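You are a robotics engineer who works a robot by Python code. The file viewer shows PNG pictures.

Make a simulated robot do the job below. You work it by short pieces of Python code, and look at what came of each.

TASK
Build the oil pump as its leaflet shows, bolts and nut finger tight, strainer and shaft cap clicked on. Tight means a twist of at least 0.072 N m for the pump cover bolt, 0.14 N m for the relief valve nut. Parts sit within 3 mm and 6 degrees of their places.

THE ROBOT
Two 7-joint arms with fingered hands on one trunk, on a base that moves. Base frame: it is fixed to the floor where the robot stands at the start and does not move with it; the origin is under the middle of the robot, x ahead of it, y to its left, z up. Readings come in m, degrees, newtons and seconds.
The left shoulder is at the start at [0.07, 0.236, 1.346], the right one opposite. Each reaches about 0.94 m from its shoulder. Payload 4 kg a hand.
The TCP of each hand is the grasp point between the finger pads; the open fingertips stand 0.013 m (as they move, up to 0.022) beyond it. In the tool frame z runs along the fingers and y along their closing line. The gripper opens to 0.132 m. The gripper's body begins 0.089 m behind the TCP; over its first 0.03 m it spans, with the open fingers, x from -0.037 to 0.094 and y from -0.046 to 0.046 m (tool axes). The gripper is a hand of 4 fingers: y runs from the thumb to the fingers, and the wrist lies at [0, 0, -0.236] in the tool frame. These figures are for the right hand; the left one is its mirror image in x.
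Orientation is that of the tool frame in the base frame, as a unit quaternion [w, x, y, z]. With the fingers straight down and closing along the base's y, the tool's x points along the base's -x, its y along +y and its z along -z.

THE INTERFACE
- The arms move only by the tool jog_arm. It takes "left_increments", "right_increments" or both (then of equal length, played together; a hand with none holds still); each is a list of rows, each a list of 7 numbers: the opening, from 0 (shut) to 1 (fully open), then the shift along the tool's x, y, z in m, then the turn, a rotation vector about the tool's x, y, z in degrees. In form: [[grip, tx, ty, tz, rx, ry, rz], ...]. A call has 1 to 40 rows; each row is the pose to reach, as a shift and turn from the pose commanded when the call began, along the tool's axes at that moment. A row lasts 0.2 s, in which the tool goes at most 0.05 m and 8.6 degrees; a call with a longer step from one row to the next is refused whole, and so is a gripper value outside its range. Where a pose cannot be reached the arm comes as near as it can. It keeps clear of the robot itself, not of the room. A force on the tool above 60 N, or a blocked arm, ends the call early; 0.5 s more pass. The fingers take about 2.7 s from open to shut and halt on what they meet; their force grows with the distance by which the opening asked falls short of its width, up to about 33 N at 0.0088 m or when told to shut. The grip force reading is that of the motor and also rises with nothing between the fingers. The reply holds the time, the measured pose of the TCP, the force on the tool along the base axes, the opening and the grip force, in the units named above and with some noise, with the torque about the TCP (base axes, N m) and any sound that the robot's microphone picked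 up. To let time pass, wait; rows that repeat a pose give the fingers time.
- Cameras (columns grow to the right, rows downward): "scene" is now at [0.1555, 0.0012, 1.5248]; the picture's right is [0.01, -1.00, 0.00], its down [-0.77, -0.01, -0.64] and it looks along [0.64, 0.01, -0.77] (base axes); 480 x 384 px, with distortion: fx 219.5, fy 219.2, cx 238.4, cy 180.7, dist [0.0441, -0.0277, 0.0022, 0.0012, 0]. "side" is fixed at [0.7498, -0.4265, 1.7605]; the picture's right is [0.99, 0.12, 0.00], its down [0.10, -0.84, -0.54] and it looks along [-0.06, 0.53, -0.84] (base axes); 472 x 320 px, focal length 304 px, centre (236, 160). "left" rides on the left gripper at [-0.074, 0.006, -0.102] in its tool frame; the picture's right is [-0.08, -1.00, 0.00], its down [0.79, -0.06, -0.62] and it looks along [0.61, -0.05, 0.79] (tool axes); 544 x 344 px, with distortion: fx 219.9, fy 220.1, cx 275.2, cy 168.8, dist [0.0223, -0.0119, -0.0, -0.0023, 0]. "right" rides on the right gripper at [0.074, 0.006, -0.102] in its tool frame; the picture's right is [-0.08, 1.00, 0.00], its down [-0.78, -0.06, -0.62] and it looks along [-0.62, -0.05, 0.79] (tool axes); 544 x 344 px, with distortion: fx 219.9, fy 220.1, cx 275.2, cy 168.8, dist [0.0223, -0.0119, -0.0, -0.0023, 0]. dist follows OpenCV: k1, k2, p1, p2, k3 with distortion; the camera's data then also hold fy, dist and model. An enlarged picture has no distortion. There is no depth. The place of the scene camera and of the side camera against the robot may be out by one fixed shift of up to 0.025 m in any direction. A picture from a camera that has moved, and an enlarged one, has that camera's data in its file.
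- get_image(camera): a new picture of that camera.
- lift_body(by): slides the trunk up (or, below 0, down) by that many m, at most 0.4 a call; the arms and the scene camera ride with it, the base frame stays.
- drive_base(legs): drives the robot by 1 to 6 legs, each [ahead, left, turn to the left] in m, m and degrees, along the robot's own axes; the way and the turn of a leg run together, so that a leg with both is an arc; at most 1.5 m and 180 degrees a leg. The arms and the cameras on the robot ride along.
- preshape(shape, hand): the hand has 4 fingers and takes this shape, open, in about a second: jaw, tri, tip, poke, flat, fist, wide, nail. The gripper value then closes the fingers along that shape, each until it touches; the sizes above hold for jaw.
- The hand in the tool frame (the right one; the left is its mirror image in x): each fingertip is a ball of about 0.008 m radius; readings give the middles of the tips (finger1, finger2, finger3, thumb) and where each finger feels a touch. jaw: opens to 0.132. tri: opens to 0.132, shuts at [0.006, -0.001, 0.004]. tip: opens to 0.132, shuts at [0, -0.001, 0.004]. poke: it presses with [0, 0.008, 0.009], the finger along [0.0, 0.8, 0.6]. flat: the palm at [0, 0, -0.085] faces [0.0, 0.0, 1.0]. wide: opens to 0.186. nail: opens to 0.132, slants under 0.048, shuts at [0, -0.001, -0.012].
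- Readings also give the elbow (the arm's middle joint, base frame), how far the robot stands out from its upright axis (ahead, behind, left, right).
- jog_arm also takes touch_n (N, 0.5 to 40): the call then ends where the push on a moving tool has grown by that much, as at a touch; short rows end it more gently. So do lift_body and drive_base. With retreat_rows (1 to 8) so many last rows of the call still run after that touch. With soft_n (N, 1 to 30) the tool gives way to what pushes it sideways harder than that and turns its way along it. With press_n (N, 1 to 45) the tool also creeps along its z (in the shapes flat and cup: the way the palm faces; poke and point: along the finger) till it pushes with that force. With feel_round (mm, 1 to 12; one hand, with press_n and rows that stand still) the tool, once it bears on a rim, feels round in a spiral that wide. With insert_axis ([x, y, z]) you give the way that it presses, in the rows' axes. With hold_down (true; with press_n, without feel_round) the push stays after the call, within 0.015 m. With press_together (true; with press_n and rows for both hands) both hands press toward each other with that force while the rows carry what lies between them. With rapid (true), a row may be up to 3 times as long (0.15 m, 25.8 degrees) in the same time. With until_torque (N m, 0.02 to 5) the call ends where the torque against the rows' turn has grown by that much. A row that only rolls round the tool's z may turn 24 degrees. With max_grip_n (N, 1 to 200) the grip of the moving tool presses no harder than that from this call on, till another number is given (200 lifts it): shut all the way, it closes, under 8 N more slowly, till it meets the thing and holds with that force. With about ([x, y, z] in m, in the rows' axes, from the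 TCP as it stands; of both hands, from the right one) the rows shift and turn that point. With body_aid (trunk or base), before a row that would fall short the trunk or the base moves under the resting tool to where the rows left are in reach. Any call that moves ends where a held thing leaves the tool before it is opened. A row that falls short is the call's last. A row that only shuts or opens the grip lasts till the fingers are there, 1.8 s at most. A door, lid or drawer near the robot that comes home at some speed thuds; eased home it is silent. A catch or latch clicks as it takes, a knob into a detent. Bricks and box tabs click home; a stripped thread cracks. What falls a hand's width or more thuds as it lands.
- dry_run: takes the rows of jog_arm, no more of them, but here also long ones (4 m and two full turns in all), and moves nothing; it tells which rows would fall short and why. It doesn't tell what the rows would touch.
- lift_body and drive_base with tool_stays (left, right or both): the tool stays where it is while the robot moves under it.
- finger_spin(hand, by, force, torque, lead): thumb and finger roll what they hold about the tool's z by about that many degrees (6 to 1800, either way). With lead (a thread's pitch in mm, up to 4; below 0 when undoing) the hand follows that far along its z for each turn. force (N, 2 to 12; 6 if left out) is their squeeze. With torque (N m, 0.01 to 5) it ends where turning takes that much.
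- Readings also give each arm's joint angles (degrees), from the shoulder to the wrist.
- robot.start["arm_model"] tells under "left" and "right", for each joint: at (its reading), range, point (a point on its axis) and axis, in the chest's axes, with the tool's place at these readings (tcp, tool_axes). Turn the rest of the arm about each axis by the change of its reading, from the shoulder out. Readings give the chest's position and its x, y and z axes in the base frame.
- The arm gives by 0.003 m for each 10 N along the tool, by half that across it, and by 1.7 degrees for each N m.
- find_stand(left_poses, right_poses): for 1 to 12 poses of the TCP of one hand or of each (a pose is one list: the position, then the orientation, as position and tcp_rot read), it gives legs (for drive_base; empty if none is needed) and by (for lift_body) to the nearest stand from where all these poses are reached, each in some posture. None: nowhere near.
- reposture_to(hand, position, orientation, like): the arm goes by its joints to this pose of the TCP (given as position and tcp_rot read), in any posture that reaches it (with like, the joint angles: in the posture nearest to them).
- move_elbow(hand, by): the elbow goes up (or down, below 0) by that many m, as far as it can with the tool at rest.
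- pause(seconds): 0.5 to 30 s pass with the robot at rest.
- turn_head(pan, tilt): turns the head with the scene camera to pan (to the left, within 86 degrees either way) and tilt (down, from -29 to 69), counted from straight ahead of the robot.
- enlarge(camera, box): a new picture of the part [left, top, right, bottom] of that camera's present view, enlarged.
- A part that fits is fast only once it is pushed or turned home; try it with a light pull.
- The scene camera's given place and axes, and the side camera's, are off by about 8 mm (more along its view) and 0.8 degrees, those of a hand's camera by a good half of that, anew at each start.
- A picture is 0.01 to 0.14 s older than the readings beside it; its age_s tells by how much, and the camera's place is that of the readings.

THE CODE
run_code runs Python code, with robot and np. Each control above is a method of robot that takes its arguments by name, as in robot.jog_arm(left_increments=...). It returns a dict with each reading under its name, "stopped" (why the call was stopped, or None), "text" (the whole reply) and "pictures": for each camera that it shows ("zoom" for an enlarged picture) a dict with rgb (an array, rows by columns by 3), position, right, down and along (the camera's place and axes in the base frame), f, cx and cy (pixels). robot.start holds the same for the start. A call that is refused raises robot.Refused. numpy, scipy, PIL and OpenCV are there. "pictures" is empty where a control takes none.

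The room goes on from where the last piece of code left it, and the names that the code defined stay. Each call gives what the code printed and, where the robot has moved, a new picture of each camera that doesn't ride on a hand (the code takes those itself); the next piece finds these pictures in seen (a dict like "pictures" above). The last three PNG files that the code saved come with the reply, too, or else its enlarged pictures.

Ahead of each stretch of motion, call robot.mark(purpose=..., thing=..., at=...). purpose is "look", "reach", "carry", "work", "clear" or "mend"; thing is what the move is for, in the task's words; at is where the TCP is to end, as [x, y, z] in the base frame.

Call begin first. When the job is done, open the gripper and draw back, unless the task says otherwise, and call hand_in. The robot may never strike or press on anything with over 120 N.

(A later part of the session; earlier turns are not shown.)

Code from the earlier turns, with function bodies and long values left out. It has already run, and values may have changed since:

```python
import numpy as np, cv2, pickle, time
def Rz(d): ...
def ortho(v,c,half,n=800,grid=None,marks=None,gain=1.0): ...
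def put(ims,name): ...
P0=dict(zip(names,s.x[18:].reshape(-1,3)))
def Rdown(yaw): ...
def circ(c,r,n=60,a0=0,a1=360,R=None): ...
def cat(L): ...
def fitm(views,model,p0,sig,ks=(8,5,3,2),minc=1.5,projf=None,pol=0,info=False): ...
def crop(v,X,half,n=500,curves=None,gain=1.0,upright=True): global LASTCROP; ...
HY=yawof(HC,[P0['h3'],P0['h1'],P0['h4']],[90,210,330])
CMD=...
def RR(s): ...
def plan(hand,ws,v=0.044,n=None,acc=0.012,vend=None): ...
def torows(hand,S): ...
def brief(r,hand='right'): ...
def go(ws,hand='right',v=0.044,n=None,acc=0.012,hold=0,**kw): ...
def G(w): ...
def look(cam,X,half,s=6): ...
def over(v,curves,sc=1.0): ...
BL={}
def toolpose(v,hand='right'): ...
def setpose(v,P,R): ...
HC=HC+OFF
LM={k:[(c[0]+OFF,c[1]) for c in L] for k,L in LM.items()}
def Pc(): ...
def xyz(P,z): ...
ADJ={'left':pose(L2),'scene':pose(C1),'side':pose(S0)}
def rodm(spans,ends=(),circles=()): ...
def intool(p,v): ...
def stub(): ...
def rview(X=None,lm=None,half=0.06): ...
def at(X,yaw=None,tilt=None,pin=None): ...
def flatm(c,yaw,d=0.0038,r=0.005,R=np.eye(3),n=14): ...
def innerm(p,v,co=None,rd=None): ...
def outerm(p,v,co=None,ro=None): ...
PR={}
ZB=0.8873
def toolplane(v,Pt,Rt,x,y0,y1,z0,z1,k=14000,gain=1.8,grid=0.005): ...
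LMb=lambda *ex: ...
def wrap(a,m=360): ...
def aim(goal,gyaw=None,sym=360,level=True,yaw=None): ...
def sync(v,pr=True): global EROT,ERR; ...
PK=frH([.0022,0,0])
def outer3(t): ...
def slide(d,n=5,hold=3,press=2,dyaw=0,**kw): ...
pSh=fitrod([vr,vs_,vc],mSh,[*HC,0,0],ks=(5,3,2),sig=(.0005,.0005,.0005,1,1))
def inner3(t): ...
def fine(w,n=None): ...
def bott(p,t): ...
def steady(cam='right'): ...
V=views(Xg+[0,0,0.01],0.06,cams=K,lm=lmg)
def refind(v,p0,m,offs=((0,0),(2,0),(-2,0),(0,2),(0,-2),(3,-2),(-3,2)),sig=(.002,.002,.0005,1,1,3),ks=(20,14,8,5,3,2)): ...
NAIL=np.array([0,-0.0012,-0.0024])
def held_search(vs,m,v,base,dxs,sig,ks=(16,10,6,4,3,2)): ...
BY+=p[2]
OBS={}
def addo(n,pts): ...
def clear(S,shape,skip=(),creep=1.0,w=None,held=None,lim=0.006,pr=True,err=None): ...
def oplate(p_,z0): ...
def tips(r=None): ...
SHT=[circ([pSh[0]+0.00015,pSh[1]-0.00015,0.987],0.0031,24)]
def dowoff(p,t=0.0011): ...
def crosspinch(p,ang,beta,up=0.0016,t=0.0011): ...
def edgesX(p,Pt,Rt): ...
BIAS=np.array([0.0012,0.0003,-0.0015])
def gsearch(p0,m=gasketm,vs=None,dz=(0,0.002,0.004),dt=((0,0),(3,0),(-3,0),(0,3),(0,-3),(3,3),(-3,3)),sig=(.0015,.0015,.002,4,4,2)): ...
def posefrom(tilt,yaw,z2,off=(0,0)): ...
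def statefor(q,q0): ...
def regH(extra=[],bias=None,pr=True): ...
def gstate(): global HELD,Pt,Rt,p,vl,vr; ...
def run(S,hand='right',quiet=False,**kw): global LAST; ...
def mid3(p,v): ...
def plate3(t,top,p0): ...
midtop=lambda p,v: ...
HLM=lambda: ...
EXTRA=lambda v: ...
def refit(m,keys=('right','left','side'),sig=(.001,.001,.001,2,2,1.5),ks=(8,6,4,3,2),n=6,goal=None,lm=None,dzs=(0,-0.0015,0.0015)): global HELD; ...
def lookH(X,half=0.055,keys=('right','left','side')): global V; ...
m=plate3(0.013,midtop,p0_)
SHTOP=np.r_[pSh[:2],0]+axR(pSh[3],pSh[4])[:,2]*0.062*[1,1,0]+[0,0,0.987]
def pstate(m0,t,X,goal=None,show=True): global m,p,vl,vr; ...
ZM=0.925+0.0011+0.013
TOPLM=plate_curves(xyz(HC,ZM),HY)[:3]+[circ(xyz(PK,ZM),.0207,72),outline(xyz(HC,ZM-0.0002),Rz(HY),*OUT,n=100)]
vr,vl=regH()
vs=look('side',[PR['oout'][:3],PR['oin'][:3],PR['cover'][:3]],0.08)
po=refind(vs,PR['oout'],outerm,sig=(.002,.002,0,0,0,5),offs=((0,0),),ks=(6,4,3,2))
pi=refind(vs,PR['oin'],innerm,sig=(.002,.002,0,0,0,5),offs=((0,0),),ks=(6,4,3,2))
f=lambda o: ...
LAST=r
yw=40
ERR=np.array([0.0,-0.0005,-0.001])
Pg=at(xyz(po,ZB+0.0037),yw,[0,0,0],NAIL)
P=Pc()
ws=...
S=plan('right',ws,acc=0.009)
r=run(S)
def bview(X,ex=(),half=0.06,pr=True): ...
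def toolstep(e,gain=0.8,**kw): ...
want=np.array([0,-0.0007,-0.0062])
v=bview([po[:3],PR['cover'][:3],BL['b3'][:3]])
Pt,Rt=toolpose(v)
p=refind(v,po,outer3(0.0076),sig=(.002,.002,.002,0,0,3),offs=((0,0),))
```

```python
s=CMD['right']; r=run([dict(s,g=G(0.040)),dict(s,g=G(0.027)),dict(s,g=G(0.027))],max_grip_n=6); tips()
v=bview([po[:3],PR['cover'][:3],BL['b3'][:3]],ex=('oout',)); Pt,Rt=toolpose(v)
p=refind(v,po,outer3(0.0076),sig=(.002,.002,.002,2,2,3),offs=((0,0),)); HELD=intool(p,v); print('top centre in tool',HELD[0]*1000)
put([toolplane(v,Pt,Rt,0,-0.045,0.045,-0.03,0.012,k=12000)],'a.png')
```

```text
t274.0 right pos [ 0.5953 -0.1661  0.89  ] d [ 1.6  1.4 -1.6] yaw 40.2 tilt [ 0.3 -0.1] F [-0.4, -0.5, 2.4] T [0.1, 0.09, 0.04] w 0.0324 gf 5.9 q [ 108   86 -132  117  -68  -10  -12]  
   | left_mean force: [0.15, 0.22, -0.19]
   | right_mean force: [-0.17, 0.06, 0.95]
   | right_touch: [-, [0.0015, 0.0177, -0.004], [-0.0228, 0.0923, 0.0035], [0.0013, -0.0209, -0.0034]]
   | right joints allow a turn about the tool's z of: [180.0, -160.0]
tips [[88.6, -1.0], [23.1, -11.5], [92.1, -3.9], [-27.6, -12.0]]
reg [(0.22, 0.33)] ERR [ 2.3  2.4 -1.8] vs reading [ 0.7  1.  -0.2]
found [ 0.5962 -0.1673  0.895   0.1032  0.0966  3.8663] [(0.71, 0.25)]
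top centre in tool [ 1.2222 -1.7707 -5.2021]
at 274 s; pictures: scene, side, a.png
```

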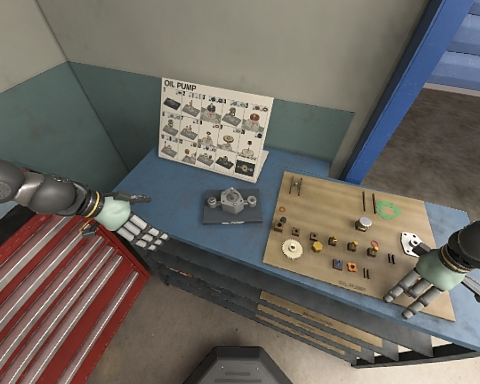

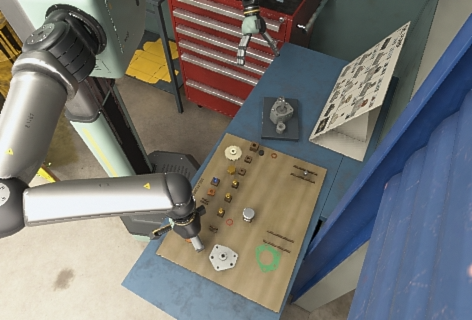

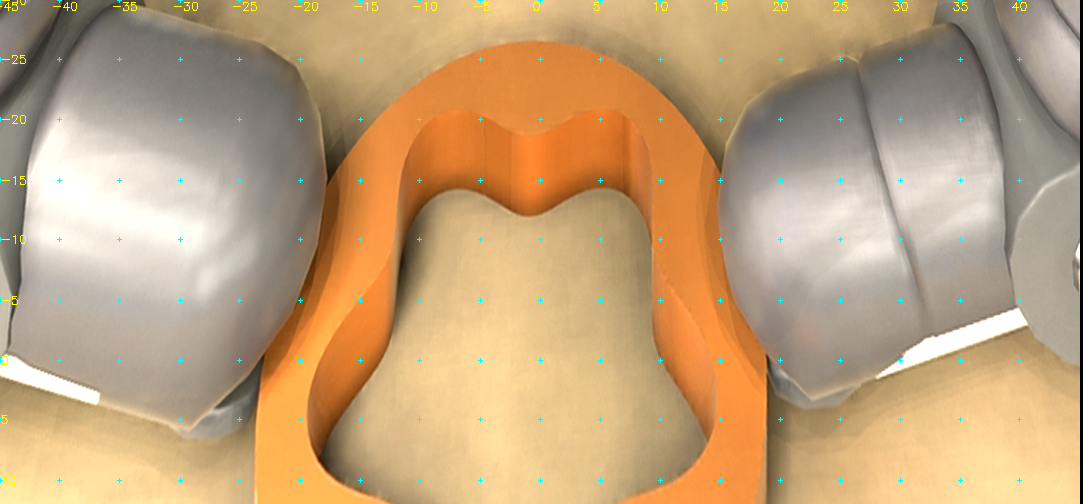

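```python
robot.mark(purpose='carry',thing='orange outer rotor',at=[0.832,0.305,0.937])
LM.pop('oout',None); OBS.pop('oout',None)
s=CMD['right']; S=[dict(s,P=s['P']+[0,0,z]) for z in (0.002,0.007,0.015,0.024,0.03,0.033)]
r=run(S); tips()
v=bview([po[:3]+[0,0,0.03],PR['cover'][:3],BL['b3'][:3]]); Pt,Rt=toolpose(v)
p=held_search([v],outer3(0.0076),v,HELD,[(0,0,0),(0,0,1.5)],(.002,.002,.002,3,3,3)); HELD=intool(p,v); print(HELD[0]*1000)
ERR=BIAS.copy(); EROT=np.eye(3)
w=aim(xyz(PK,0.962),HY+180,72,yaw=56); print(w)
P=Pc()
ws=[dict(P=xyz(P,0.975)+[0.01,0.02,0],b=0.04),dict(P=np.array([0.76,0.16,1.025]),yaw=w['yaw'],tilt=w['tilt'],b=0.07),dict(P=xyz(w['P'],1.02),b=0.01),dict(P=xyz(w['P'],0.998))]
S=plan('right',ws,acc=0.007,v=0.04)
hp=np.vstack([circ([0,0,z],r_,30)[0] for z in (0,-0.0076) for r_ in (0.02,0.0125)])@HELD[1].T+HELD[0]
clear(S,'nail',w=0.033,held=hp,lim=0.015)
print(robot.dry_run(right_increments=torows('right',S))['text'].split('\n')[0]); stub()
```

```text
t275.5 right pos [ 0.5946 -0.1651  0.9231] d [ 0.9  2.4 -1.5] yaw 40.2 tilt [ 0.2 -0.3] F [-0.4, -0.4, -0.5] T [0.04, 0.01, 0.0] w 0.0316 gf 5.8 q [ 111   89 -128  120  -74   -8  -10]  
   | right_touch: [-, [0.0012, 0.0178, -0.0038], -, [0.0004, -0.0211, -0.0026]]
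   | right joints allow a turn about the tool's z of: [180.0, -160.0]
tips [[85.5, 0.2], [23.1, -11.5], [78.2, 2.6], [-27.0, -11.5]]
reg [(0.28, 0.25)] ERR [ 0.6  2.3 -2.9] vs reading [-0.2 -0.1 -1.4]
found [ 0.5946 -0.1673  0.9265 -0.3084  0.1715  3.6667] [(0.7, 0.3)]
[ 1.1517 -1.7584 -4.8433]
{'P': array([0.8306, 0.3068, 0.9587]), 'yaw': np.float64(56.86485000804478), 'tilt': array([ 0.4975, -0.2012, -0.    ])}
clearance: shaft/held 8.6 @21.0 | rows 21
every row is in reach
at 275 s; pictures: scene, side, a.png
```

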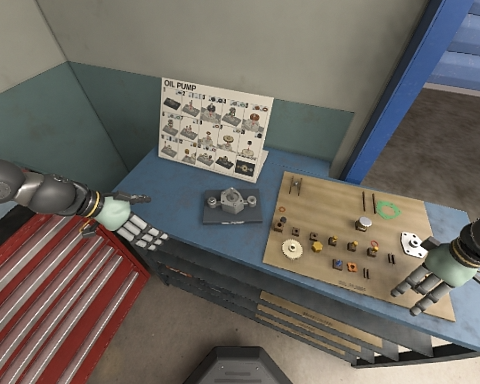

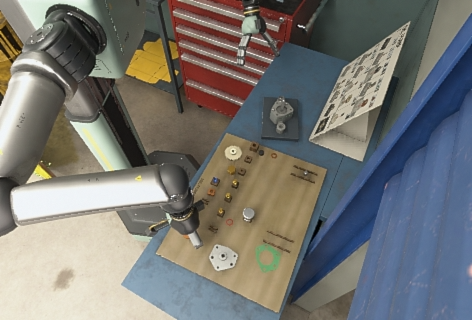

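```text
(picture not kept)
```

```python
w=aim(xyz(PK,ZM+0.0076+0.006),HY+180,72,yaw=56); Psh=w['P']+(HC-PK)
ws=[dict(P=xyz(P,0.975)+[0.01,0.02,0],b=0.04),dict(P=np.array([0.76,0.16,1.022]),yaw=w['yaw'],tilt=w['tilt'],b=0.07),dict(P=xyz(Psh,1.016))]
S=plan('right',ws,acc=0.006,v=0.038)[:-1]; c=S[-1]
for z,f_ in ((1.013,0),(1.006,0),(0.996,0),(0.984,0.2),(0.972,0.5),(0.962,0.8),(w['P'][2]+0.003,1),(w['P'][2],1)): S.append(dict(c,P=xyz(Psh+(w['P']-Psh)*f_,z)))
clear(S,'nail',w=0.033,held=hp,lim=0.008)
r=run(S); tips()
def rstate(mk,X,goal,show=True,half=0.03):
    global p,vr,vl,m
    lookH(X,0.05); vr,vl=regH(pr=False); m=mk(); p=refit(m,goal=goal)
    if show: put([crop(vr,p[:3],half,600,curves=[m(p,vr)]+TOPLM),crop(vl,p[:3],half*1.3,600,gain=1.3,curves=[m(p,vl)])],'a.png')
GO=xyz(PK,ZM+0.0076)
rstate(lambda:outer3(0.0076),xyz(HC,0.95),GO)
```

```text
clearance: shaft/held 5.3 @28.8, midplate/held 6.0 @29.0, dowels/held 6.8 @29.0 | rows 29
t282.2 right pos [0.8323 0.3065 0.9487] d [ 1.7 -0.3 -0.7] yaw 56.9 tilt [ 0.6 -0.4] F [-0.1, 0.0, -0.5] T [-0.02, -0.01, 0.0] w 0.0305 gf 6.1 q [  97    0 -116   68  -67   16   13]  
   | right_touch: [-, [0.0013, 0.0193, -0.0028], -, [0.0014, -0.0201, -0.003]]
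   | right joints allow a turn about the tool's z of: [170.0, -210.0]
tips [[86.2, -0.7], [22.4, -9.7], [76.8, 4.2], [-27.0, -11.5]]
off [1.65 0.35 4.02] ang [-1.74 -1.69 20.91] | in tool [ 1.2 -1.  -4.4] turned [ 2.4  0.7 -0.4] ERR [ 3.5  0.3 -3. ] vs reading [ 1.8  0.6 -2.4] [(0.31, 0.39), (0.43, 0.17), (0.29, 0.7)] F [-0.1, 0.0, -0.5]
at 282 s; pictures: scene, side, a.png
```

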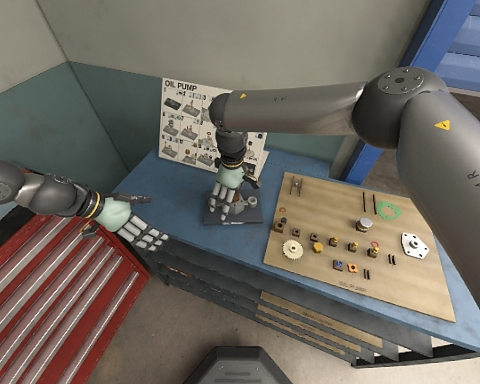

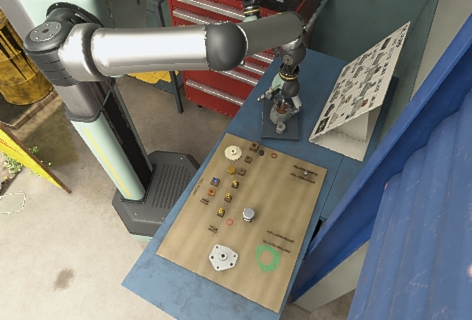

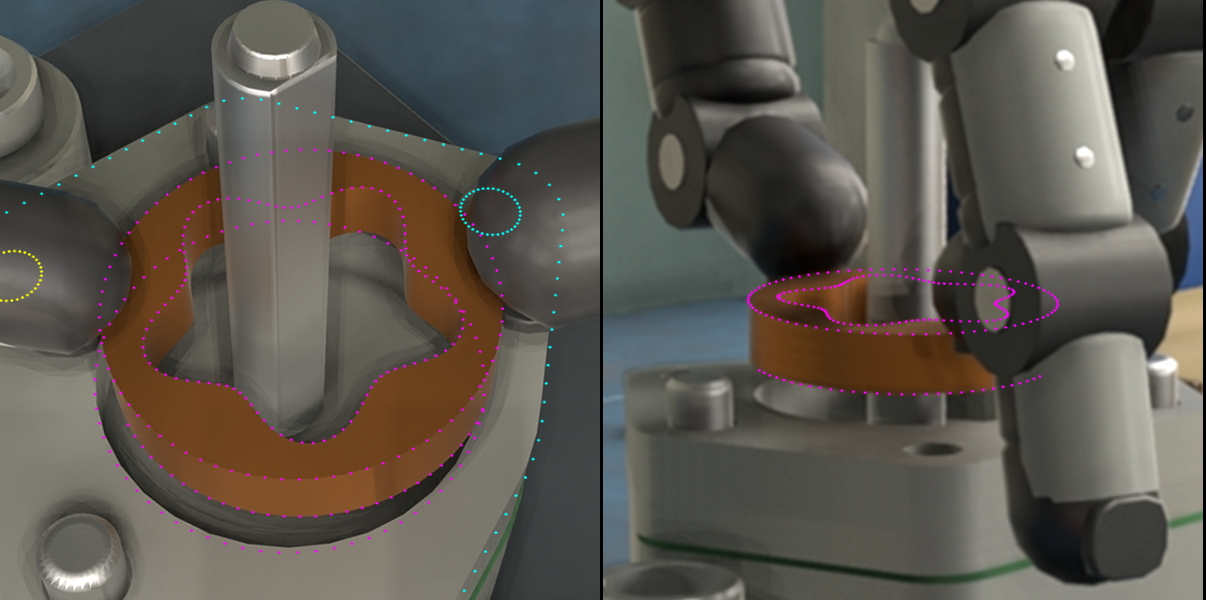

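```python
def rstep(goal,h,gain=0.7,gyaw=None,sym=360,level=True):
    e=np.asarray(goal)+[0,0,h]-p[:3]
    w=aim(p[:3]+e*[gain,gain,1],gyaw,sym,level) if (level or gyaw is not None) else dict(P=Pc()+e*[gain,gain,1])
    print('cmd',np.round((w['P']-Pc())*1000,2),end=' '); fine(w)
rstep(GO,0.0012,0.65,HY+180,72)
rstate(lambda:outer3(0.0076),xyz(HC,0.95),GO)
```

```text
cmd [-1.18 -0.09 -2.76] off [-0.47  0.84  2.29] ang [ 0.17 -0.25 20.3 ] | in tool [ 1.2 -1.  -4.5] turned [-0.2  0.2  0.1] ERR [ 2.5  1.1 -2. ] vs reading [ 1.7 -0.9 -2.5] [(0.34, 0.41), (0.37, 0.25), (0.24, 0.93)] F [0.5, 0.4, 0.0]
at 284 s; pictures: scene, side, a.png
```

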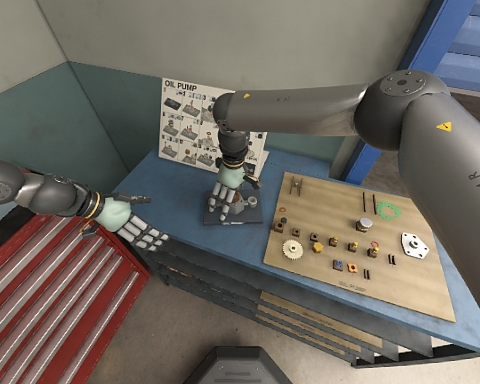

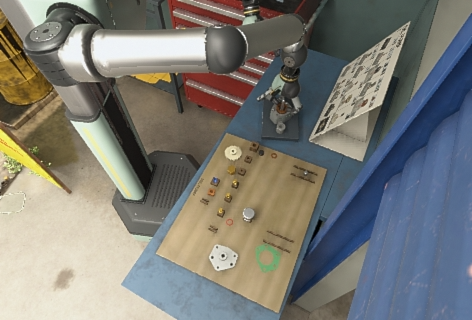

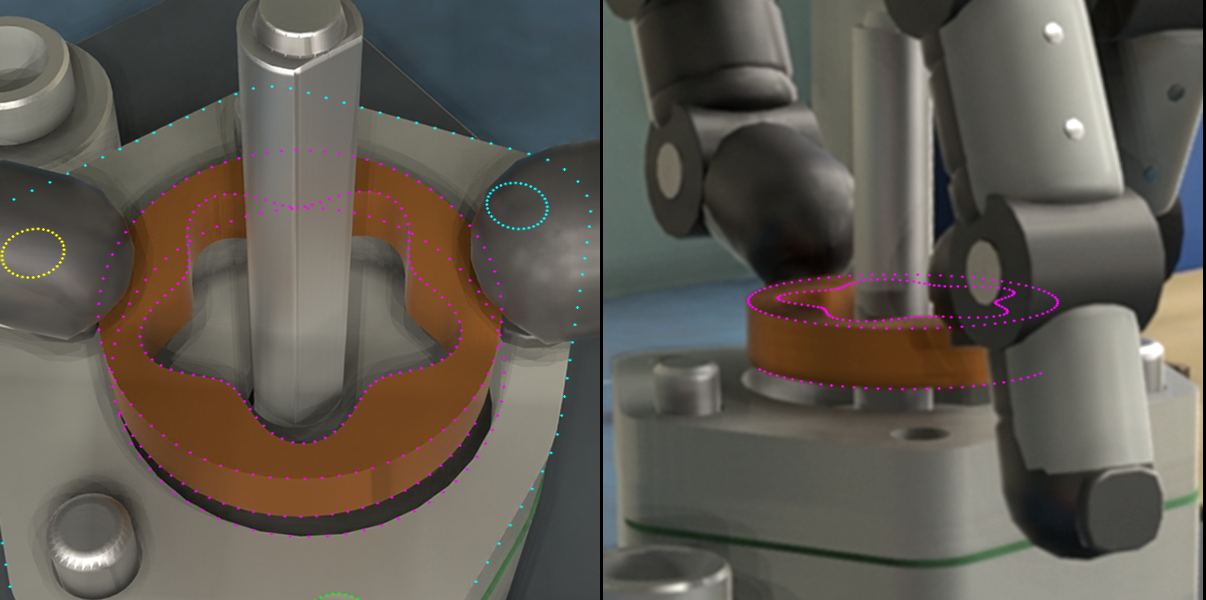

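```python
rstep(GO,0.0004,0.4,level=False)
rstate(lambda:outer3(0.0076),xyz(HC,0.95),GO)
```

```text
cmd [ 0.19 -0.33 -1.89] off [-0.01  1.12 -0.32] ang [ 0.3  -0.27 19.77] | in tool [ 1.3 -1.1 -4.5] turned [ 0.1 -0.   0.3] ERR [ 2.7  1.7 -2.7] vs reading [ 2.   0.3 -1.8] [(0.32, 0.4), (0.38, 0.32), (0.27, 0.58)] F [0.3, 0.2, -1.0]
at 285 s; pictures: scene, side, a.png
```

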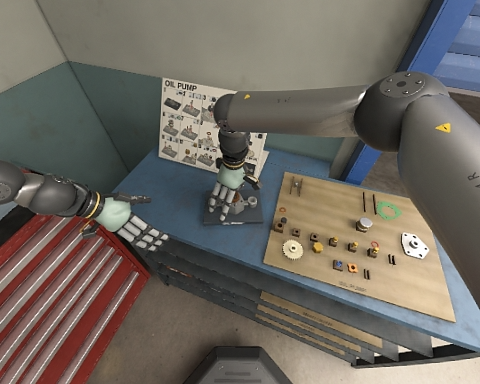

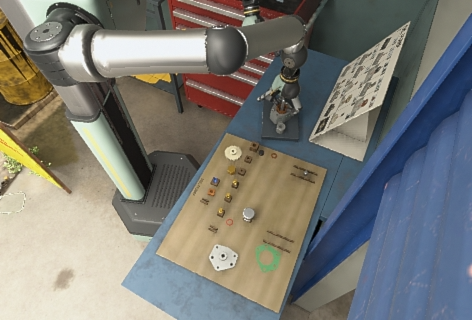

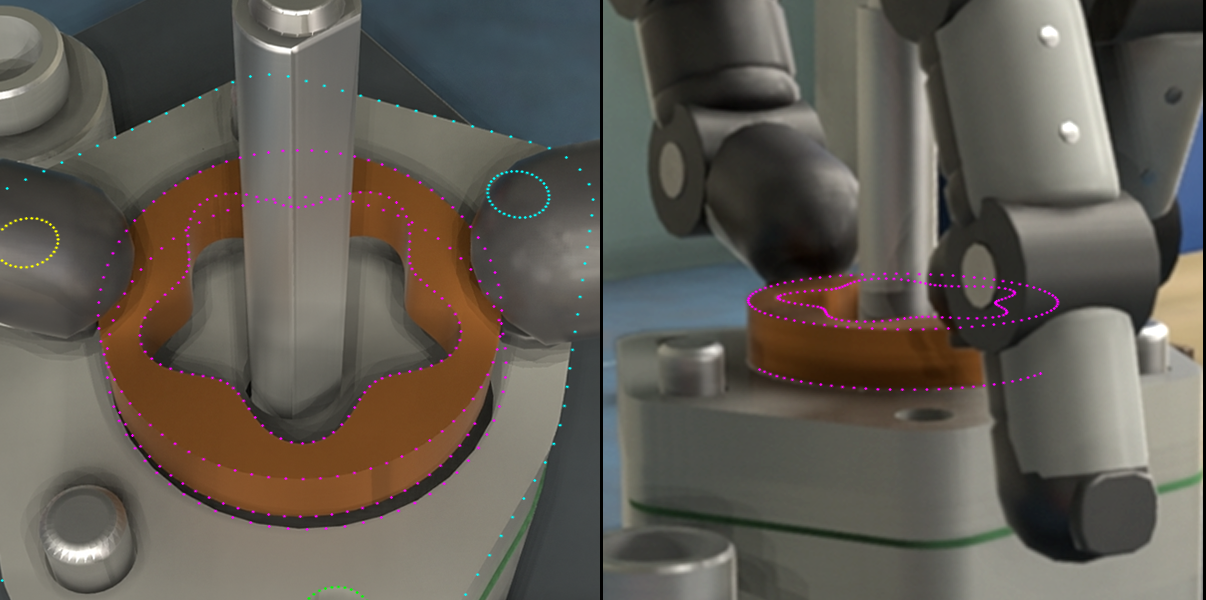

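```python
r=slide([0,-0.0011,0],n=4,hold=6,press=2); tips()
rstate(lambda:outer3(0.0076),xyz(HC,0.95),GO)
```

```text
t285.9 right pos [0.8319 0.3095 0.9423] d [0. 0. 0.] yaw 55.9 tilt [2.4 1. ] F [-0.4, 0.3, -0.1] T [-0.02, -0.01, -0.02] w 0.026 gf 0.1 q [  96    0 -116   67  -66   17   13] STOP: stopped in row 4 (right hand): the held thing left the tool; the commanded pose is now the measured one
   | right joints allow a turn about the tool's z of: [170.0, -210.0]
   | stopped in row 4 (right hand): the held thing left the tool; the commanded pose is now the measured one
tips [[98.6, -8.5], [21.1, -11.5], [97.5, -9.1], [-22.8, -12.8]]
off [ 0.88  0.55 -1.8 ] ang [ 4.71  1.   17.86] | in tool [ 1.7 -2.1 -4.6] turned [-3.4 -3.4  1.8] ERR [ 0.7 -1.1 -1.3] vs reading [ 0.7 -1.1 -1.8] [(0.19, 0.56), (0.22, 0.37), (0.24, 0.66)] F [-0.4, 0.3, -0.1]
at 286 s; pictures: scene, side, a.png
```

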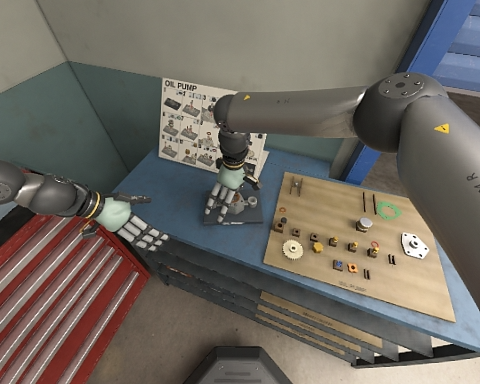

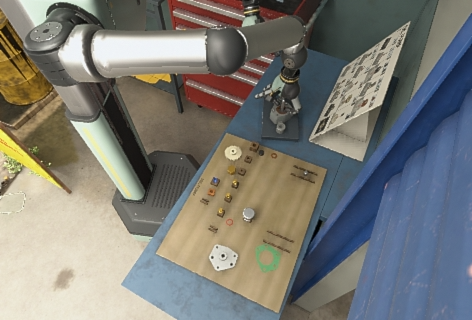

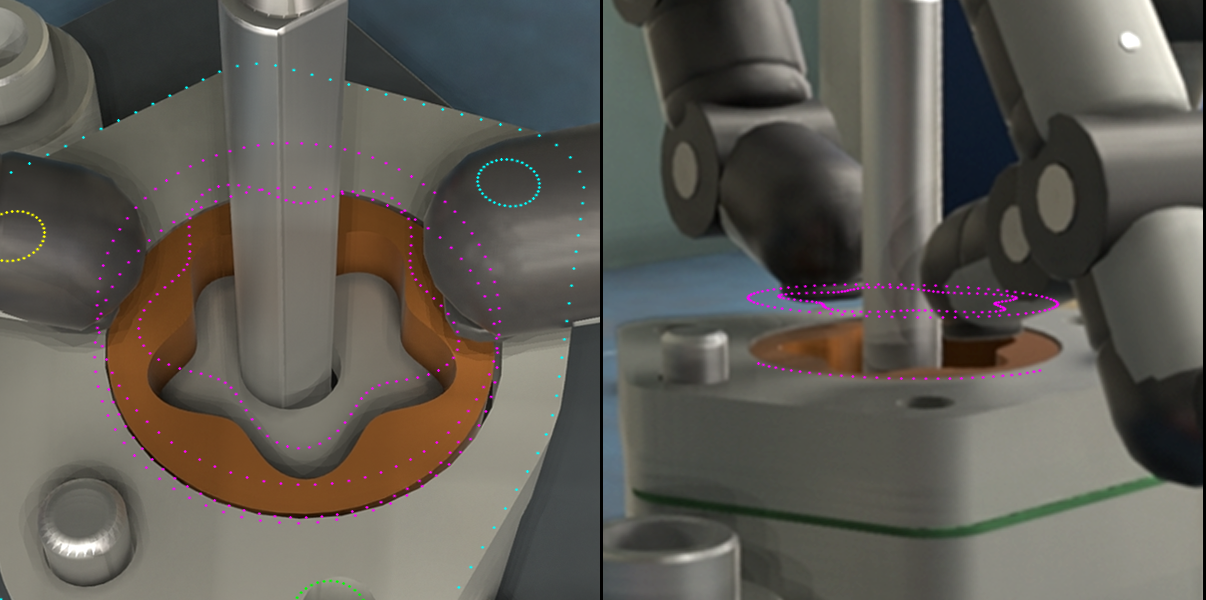

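```python
pO2,q=fitm([vr,vl],outerm,np.r_[xyz(PK,ZM-0.0004),0,0,20],(.001,.001,.001,1,1,5),ks=(10,6,4,3,2)); print('outer',(pO2[:3]-xyz(PK,ZM))*1000,pO2[3:],q,'want yaw',HY+180-72)
sh=np.r_[SHTOP[:2],0.9846]
pf,q=fitm([vr],lambda p,v:cat([flatm(p[:3],p[3]),circ(p[:3],0.005,30,p[3]+50,p[3]+310),circ(p[:3]+[0,0,0.0024],0.0031,24)]),np.r_[sh,-89],(.001,.001,.0005,10),ks=(12,8,5,3,2)); print('flat',pf,q)
TOPLM=TOPLM[:3]+TOPLM[4:5]+[outerm(np.r_[pO2[:2],ZM-0.0004,0,0,pO2[5]],None)]; LM['house']=TOPLM
for k in range(8):
    yw=wrap(pi[5]+45*k-90); wd=(0.0274 if k%2==0 else 0.0200)
    s=dict(P=at(xyz(pi,ZB+0.0037),yw,[0,0,0],NAIL),yaw=yw,tilt=np.zeros(3),g=G(wd+0.004))
    print('lobe' if k%2==0 else 'valley',round(yw),'->',round(yw+52.4),f(clear([s],'nail',skip=('oin',),pr=False,lim=0.02,err=np.zeros(3)+ERR)))
put([crop(vr,sh,0.009,500,curves=[flatm(pf[:3],pf[3])],gain=1.3),crop(vr,pO2[:3],0.03,500,curves=[outerm(pO2,vr)])],'a.png')
```

```text
outer [ 0.7816  0.2848 -0.696 ] [ 0.5006  0.1724 20.3822] [(0.43, 0.27), (0.49, 0.46)] want yaw 20.219378746185043
flat [  0.8331   0.3074   0.9844 -89.7859] [(0.46, 0.34)]
lobe 129 -> 181 [(('srail1', 'finger'), -1.3), (('blk_spring', 'thumb'), -0.6), (('b1', 'thumb'), 8.8)]
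valley 174 -> 226 [(('spring', 'thumb'), -11.7), (('blk_spring', 'thumb'), -4.3), (('srail1', 'finger'), -2.3)]
lobe -141 -> -89 [(('blk_b3', 'idle'), -10.0), (('b3', 'idle'), -5.5), (('blk_spring', 'thumb'), 2.6)]
valley -96 -> -44 [(('b2', 'finger'), -6.0), (('blk_b1', 'idle'), -3.7), (('blk_b2', 'finger'), -3.2)]
lobe -51 -> 1 [(('nut', 'idle'), -10.2), (('b1', 'idle'), -10.1), (('blk_b1', 'idle'), -9.9)]
valley -6 -> 46 [(('spring', 'finger'), -11.0), (('blk_spring', 'finger'), -4.8), (('nut', 'idle'), -3.9)]
lobe 39 -> 91 [(('blk_spring', 'finger'), 3.3), (('b3', 'thumb'), 4.5), (('blk_b3', 'thumb'), 7.6)]
valley 84 -> 136 [(('b2', 'thumb'), -6.9), (('blk_b2', 'thumb'), -2.9), (('blk_spring', 'thumb'), 15.4)]
at 286 s; pictures: a.png
```

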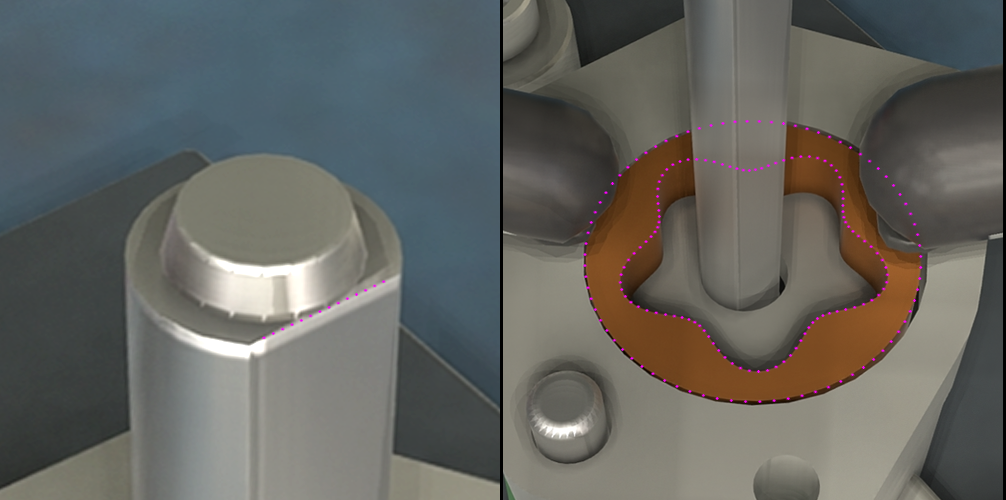

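```python
for yw in (30,33,36,39,42,45):
    s=dict(P=at(xyz(pi,ZB+0.0037),yw,[0,0,0],NAIL),yaw=yw,tilt=np.zeros(3),g=G(0.031))
    s2=dict(P=at(xyz(HC,ZM+0.002),yw+52,[0,0,0],NAIL),yaw=yw+52,tilt=np.zeros(3),g=G(0.022))
    print(yw,f(clear([s],'nail',skip=('oin',),pr=False,lim=0.02)),'|',f(clear([s2],'nail',skip=('midplate',),pr=False,lim=0.02)))
print(CMD['right'],ERR)
```

```text
30 [(('blk_spring', 'finger'), -0.8), (('b3', 'thumb'), 3.1), (('srail1', 'thumb'), 6.2)] | [(('dowels', 'finger'), 2.1), (('shaft', 'thumb'), 3.9), (('shaft', 'finger'), 6.5)]
33 [(('blk_spring', 'finger'), 0.6), (('b3', 'thumb'), 3.2), (('blk_b3', 'thumb'), 6.6)] | [(('dowels', 'finger'), 1.1), (('shaft', 'thumb'), 3.8), (('shaft', 'finger'), 6.4)]
36 [(('blk_spring', 'finger'), 2.0), (('b3', 'thumb'), 3.7), (('blk_b3', 'thumb'), 7.1)] | [(('dowels', 'finger'), 0.1), (('shaft', 'thumb'), 3.8), (('shaft', 'finger'), 6.4)]
39 [(('blk_spring', 'finger'), 3.5), (('b3', 'thumb'), 4.8), (('blk_b3', 'thumb'), 7.9)] | [(('dowels', 'finger'), -0.7), (('shaft', 'thumb'), 3.8), (('shaft', 'finger'), 6.4)]
42 [(('blk_spring', 'finger'), 4.9), (('b3', 'thumb'), 6.3), (('blk_b2', 'thumb'), 6.5)] | [(('dowels', 'finger'), -1.5), (('shaft', 'thumb'), 3.8), (('shaft', 'finger'), 6.4)]
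45 [(('blk_b2', 'thumb'), 4.2), (('blk_spring', 'finger'), 6.4), (('b3', 'thumb'), 8.1)] | [(('dowels', 'finger'), -2.0), (('shaft', 'thumb'), 3.9), (('shaft', 'finger'), 6.5)]
{'P': array([0.8319, 0.3095, 0.9418]), 'yaw': 55.92158183891601, 'tilt': array([2.4354, 1.0333, 0.0279]), 'g': 0.20454545454545453} [ 0.0007 -0.0011 -0.0013]
at 286 s; pictures: none, as the robot has not moved
```

```python
yw=40.5; P=Pc(); ERR0=ERR.copy(); ERR=np.array([0.0005,0.0012,-0.002]); EROT=np.eye(3)
Pg=at(xyz(pi,ZB+0.0037),yw,[0,0,0],NAIL)
ws=[dict(P=xyz(P,1.008)+[0,-0.001,0],g=G(0.031),tilt=[0,0,0],b=0.012),dict(P=np.array([0.76,0.19,1.005]),yaw=50,b=0.06),dict(P=xyz(Pg,0.952),yaw=yw,b=0.025),dict(P=Pg+[0,0,0.014])]
S=plan('right',ws,acc=0.008); clear(S,'nail',creep=0,lim=0.009)
print(robot.dry_run(right_increments=torows('right',S))['text'].split('\n')[0])
robot.mark(purpose='reach',thing='orange inner rotor',at=[float(x) for x in Pg])
r=run(S); tips()
XI=[pi[:3],BL['b3'][:3],BL['b2'][:3],BL['b1'][:3],BL['spring'][:3]]
v=bview(XI,half=0.04); Pt,Rt=toolpose(v)
p=refind(v,pi,inner3(0.0076),sig=(.002,.002,.002,0,0,3),offs=((0,0),)); print('top centre in tool',(p[:3]-Pt)@Rt*1000)
put([over(v,[inner3(0.0076)(p,v)]+LMb(),0.6)],'a.png')
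```

```text
clearance: midplate/thumb 3.1 @0.2, midplate/finger 4.7 @0.2, shaft/thumb 6.2 @0.2 | rows 17
every row is in reach
t290.4 right pos [ 0.628  -0.0249  0.9044] d [-2.2 -2.  -0.2] yaw 40.6 tilt [0.1 0.3] F [-0.7, 0.2, 0.1] T [0.02, 0.0, -0.02] w 0.03 gf 0.1 q [ 101   63 -126  125  -65  -10   17]  
   | right joints allow a turn about the tool's z of: [150.0, -190.0]
tips [[102.0, -11.5], [23.0, -11.2], [100.5, -11.0], [-24.9, -12.9]]
reg [(0.51, 0.29)] ERR [-1.4 -1.9 -1.8] vs reading [ 0.8  0.2 -1.6]
found [   0.6316   -0.0225    0.8948    0.        0.     -141.3532] [(0.86, 0.18)]
top centre in tool [-3.5241 -0.1936  8.0677]
at 290 s; pictures: scene, side, a.png
```

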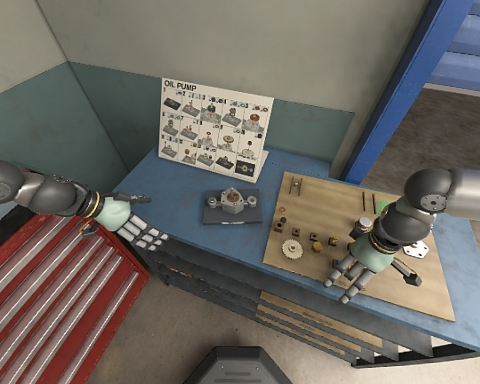

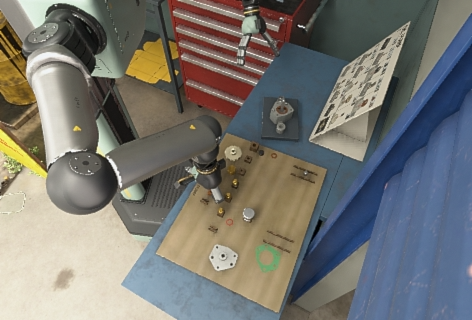

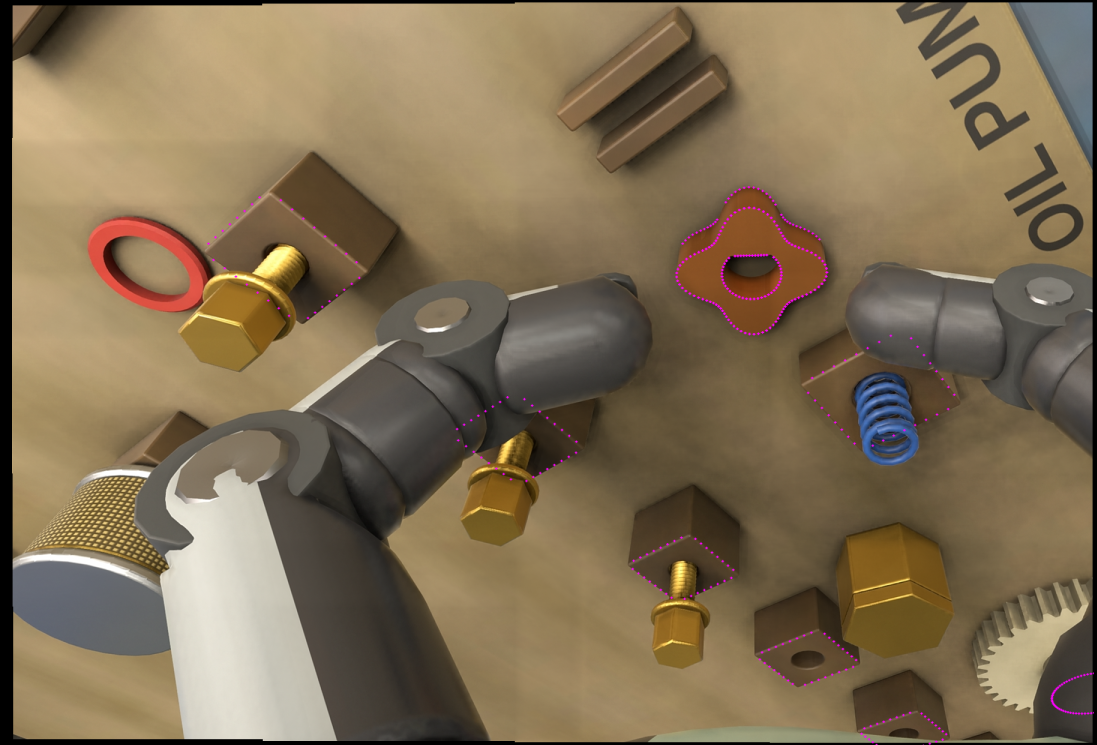

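```python
want=np.array([0,-0.0008,-0.0067])
toolstep((p[:3]-Pt)@Rt-want,0.72,touch_n=2.5)
v=bview(XI,half=0.04); Pt,Rt=toolpose(v)
p=refind(v,pi,inner3(0.0076),sig=(.002,.002,.002,0,0,3),offs=((0,0),)); print('top centre in tool',(p[:3]-Pt)@Rt*1000); brief(LAST)
put([toolplane(v,Pt,Rt,0,-0.045,0.045,-0.03,0.012,k=12000)],'a.png')
```

```text
reg [(0.42, 0.33)] ERR [-1.8 -0.7  0.1] vs reading [-0.5  0.1 -1.8]
found [   0.6315   -0.0226    0.8949    0.        0.     -141.3769] [(0.78, 0.18)]
top centre in tool [-0.3691 -1.6491 -4.9756]
t291.7 right pos [ 0.6306 -0.0217  0.8917] d [-1.3 -0.8  1.9] yaw 40.7 tilt [0.1 0.1] F [0.8, 0.7, -0.6] T [0.01, -0.03, 0.05] w 0.03 gf 0.0 q [  99   62 -126  124  -64  -11   17]  
   | right joints allow a turn about the tool's z of: [150.0, -190.0]
at 292 s; pictures: scene, side, a.png
```

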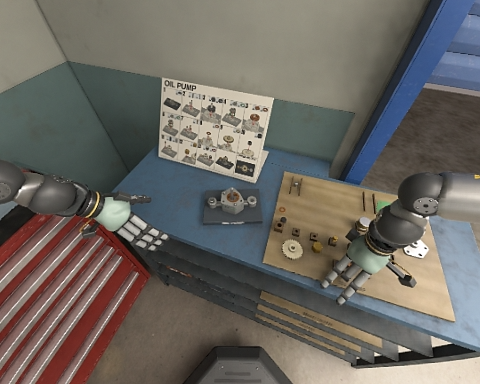

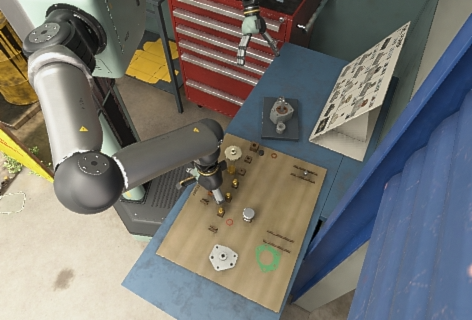

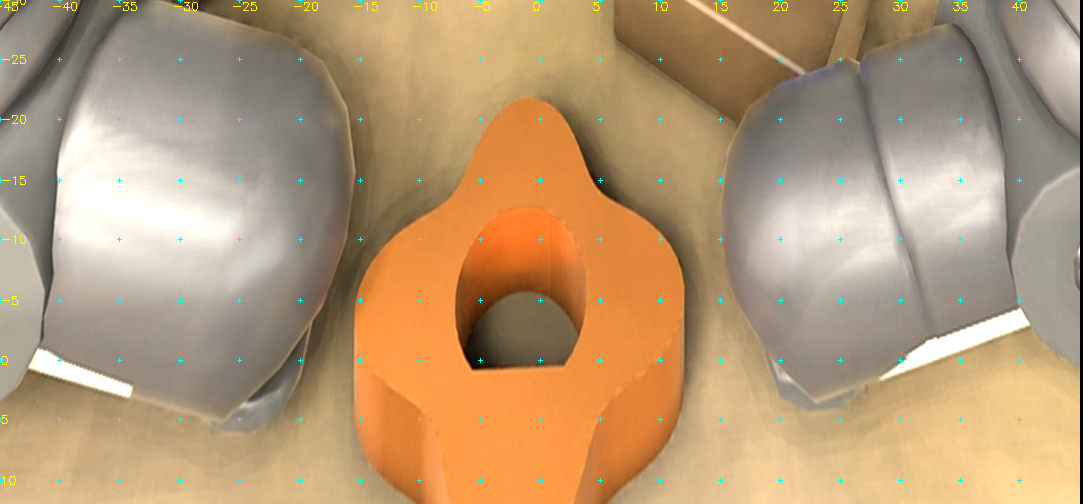

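```python
s=CMD['right']; P=s['P']-[0,0,0.0014]
r=run([dict(s,P=P),dict(s,P=P)],quiet=True)
v=bview(XI,half=0.04); Pt,Rt=toolpose(v)
p=refind(v,pi,inner3(0.0076),sig=(.002,.002,.002,0,0,3),offs=((0,0),)); e=(p[:3]-Pt)@Rt; print('top centre in tool',e*1000)
if -0.0078<e[2]<-0.0058 and abs(e[0])<0.0018:
    s=CMD['right']; r=run([dict(s,g=G(0.015)),dict(s,g=G(0.015))],max_grip_n=6); tips()
    v=bview(XI,ex=('oin',),half=0.04); Pt,Rt=toolpose(v)
    p=refind(v,pi,inner3(0.0076),sig=(.002,.002,.002,2,2,4),offs=((0,0),)); HELD=intool(p,v); print('top centre in tool',HELD[0]*1000)
put([toolplane(v,Pt,Rt,0,-0.045,0.045,-0.03,0.012,k=12000)],'a.png')
```

```text
reg [(0.44, 0.45)] ERR [-1.2 -0.6 -0.4] vs reading [-0.8 -0.1 -0.6]
found [   0.6314   -0.0227    0.8952    0.        0.     -141.4413] [(0.82, 0.21)]
top centre in tool [ 0.2961 -1.3369 -7.1514]
t293.7 right pos [ 0.6297 -0.0229  0.8895] d [-2.2 -2.   1.1] yaw 40.7 tilt [0.2 0.2] F [-0.1, 0.2, 2.3] T [-0.01, -0.03, 0.03] w 0.0222 gf 5.4 q [  99   62 -126  123  -64  -11   17]  
   | left_mean force: [0.09, 0.01, 0.05]
   | right_mean force: [-0.13, 0.19, 1.21]
   | right_touch: [-, [0.0, 0.0129, -0.005], -, [0.001, -0.0149, -0.0051]]
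   | right joints allow a turn about the tool's z of: [150.0, -190.0]
tips [[88.8, -2.9], [18.2, -11.7], [91.0, -3.4], [-21.5, -13.4]]
reg [(0.29, 0.27)] ERR [-1.3 -0.3  0.5] vs reading [ 0.9  1.7 -0.5]
found [   0.6311   -0.0226    0.895     0.1081   -0.0097 -142.1909] [(0.76, 0.21)]
top centre in tool [ 0.5014 -1.3773 -6.0697]
at 294 s; pictures: scene, side, a.png
```

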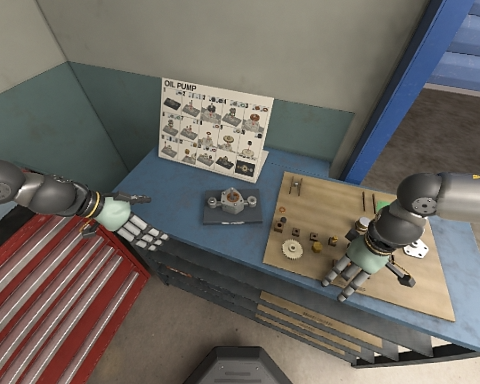

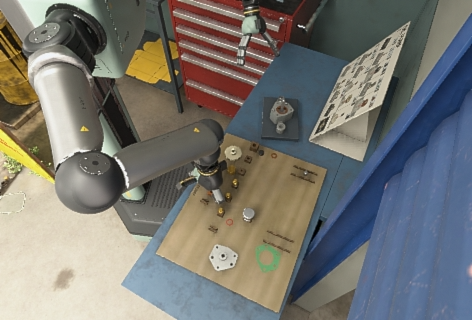

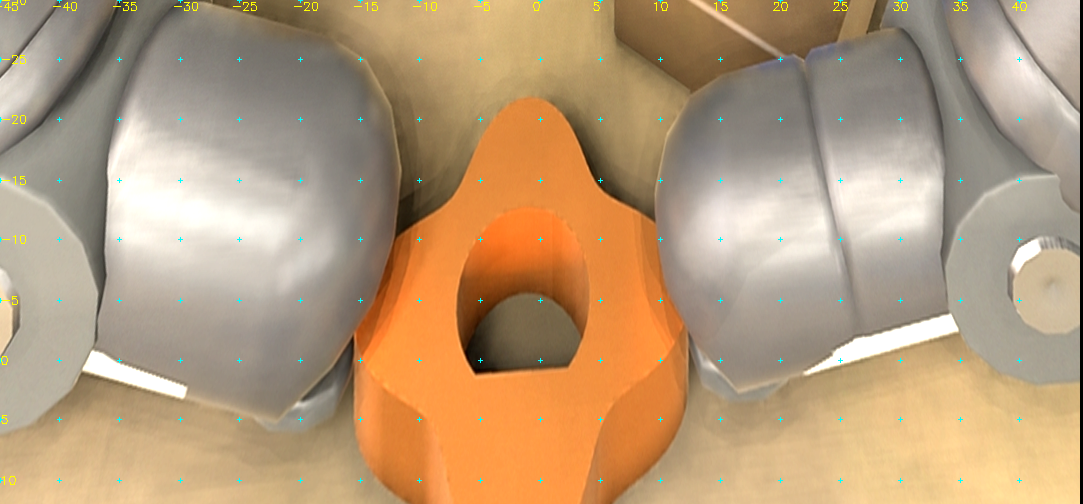

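```python
robot.mark(purpose='carry',thing='orange inner rotor',at=[0.8325,0.3073,0.937])
LM.pop('oin',None); OBS.pop('oin',None)
s=CMD['right']; S=[dict(s,P=s['P']+[0,0,z]) for z in (0.002,0.007,0.015,0.024,0.031,0.035)]
r=run(S); tips()
v=bview([pi[:3]+[0,0,0.03]]+XI,half=0.04); Pt,Rt=toolpose(v)
p=held_search([v],inner3(0.0076),v,HELD,[(0,0,0),(0,0,1.2)],(.002,.002,.002,3,3,4)); HELD=intool(p,v); print(HELD[0]*1000)
put([toolplane(v,Pt,Rt,0,-0.045,0.045,-0.03,0.012,k=12000)],'a.png')
```

```text
t295.3 right pos [ 0.631  -0.0216  0.9228] d [-0.9 -0.7 -0.6] yaw 40.7 tilt [0.2 0.2] F [-0.5, 0.0, -0.6] T [-0.01, 0.0, -0.02] w 0.021 gf 6.0 q [ 103   64 -124  126  -68   -8   19]  
   | right_touch: [-, [0.0, 0.0132, -0.004], -, [0.0008, -0.0159, -0.0038]]
   | right joints allow a turn about the tool's z of: [150.0, -190.0]
tips [[78.3, 2.8], [18.2, -10.8], [77.7, 3.8], [-21.5, -13.4]]
reg [(0.42, 0.27)] ERR [-1.2 -0.2 -0.5] vs reading [-0.3  0.5  0.1]
found [   0.6311   -0.0223    0.9282   -0.8506   -1.1797 -142.6162] [(0.63, 0.2)]
[ 0.4729 -1.1967 -5.2269]
at 295 s; pictures: scene, side, a.png
```

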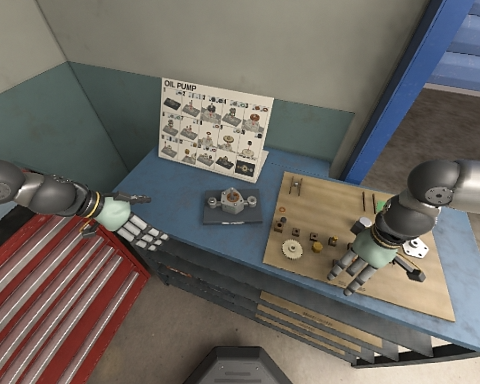

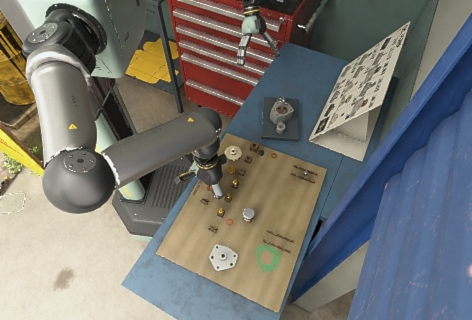

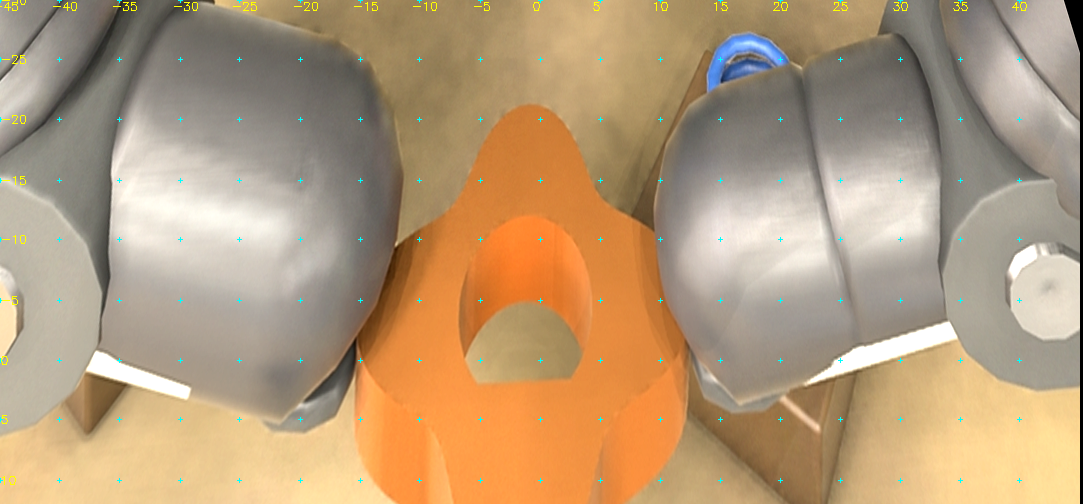

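```python
FY=-89.0; ERR=np.array([0.002,0.0005,-0.002]); EROT=np.eye(3)
GI=SHTOP+[0,0,0.0076]
w=aim(GI+[0,0,0.007],FY); print(w); P=Pc()
ws=[dict(P=xyz(P,0.975)+[0.01,0.015,0],b=0.035),dict(P=np.array([0.77,0.2,1.022]),yaw=w['yaw']-8,tilt=w['tilt'],b=0.06),dict(P=xyz(w['P'],1.016),yaw=w['yaw'],b=0.01),dict(P=w['P'])]
S=plan('right',ws,acc=0.006,v=0.038)
hp=np.vstack([circ([0,0,z],0.0137,24)[0] for z in (0,-0.0076)])@HELD[1].T+HELD[0]
clear(S,'nail',w=0.021,held=hp,lim=0.012)
r=run(S); tips()
def istate(X,show=True):
    global p,vr,vl,m
    lookH(X,0.04); vr,vl=regH(pr=False); m=inner3(0.0076); p=refit(m,goal=GI,sig=(.001,.001,.001,2,2,2))
    print('bottom - tip',np.round((bott(p,0.0076)-SHTOP)*1000,2))
    if show: put([crop(vr,p[:3],0.02,600,curves=[m(p,vr)]+SHT,gain=1.3),crop(vl,p[:3],0.025,600,gain=1.5,curves=[m(p,vl),rodm([(0.04,0.058,.005)])(pSh,vl)]),crop(V['side'],p[:3],0.03,400,curves=[m(p,V['side'])])],'a.png')
istate(xyz(HC,0.995))
```

```text
{'P': array([0.8293, 0.3074, 0.9984]), 'yaw': np.float64(94.30654095578154), 'tilt': array([-0.5824,  1.5966, -0.    ])}
clearance: shaft/held 10.9 @18.0 | rows 18
t300.1 right pos [0.8264 0.3061 0.999 ] d [-2.9 -1.3  0.6] yaw 94.1 tilt [-0.5  1.4] F [-0.6, 0.1, -0.3] T [0.02, 0.01, -0.01] w 0.0209 gf 6.3 q [ 105   -2 -119   70  -68   25  -22]  
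   | right_touch: [-, [0.0006, 0.0134, -0.0041], -, [0.0026, -0.0141, -0.0036]]
   | right joints allow a turn about the tool's z of: [200.0, -170.0]
tips [[78.3, 2.8], [18.2, -10.8], [77.7, 3.8], [-21.5, -13.4]]
off [-2.65 -1.68  7.91] ang [ -0.23  -0.45 -89.05] | in tool [ 0.5 -1.4 -5. ] turned [0.3 0.1 0.3] ERR [-0.8 -1.2 -0.9] vs reading [ 2.1  0.1 -1.5] [(0.36, 0.34), (0.53, 0.29), (0.6, 0.53)] F [-0.6, 0.1, -0.3]
bottom - tip [-2.59 -1.71  7.91]
at 300 s; pictures: scene, side, a.png
```

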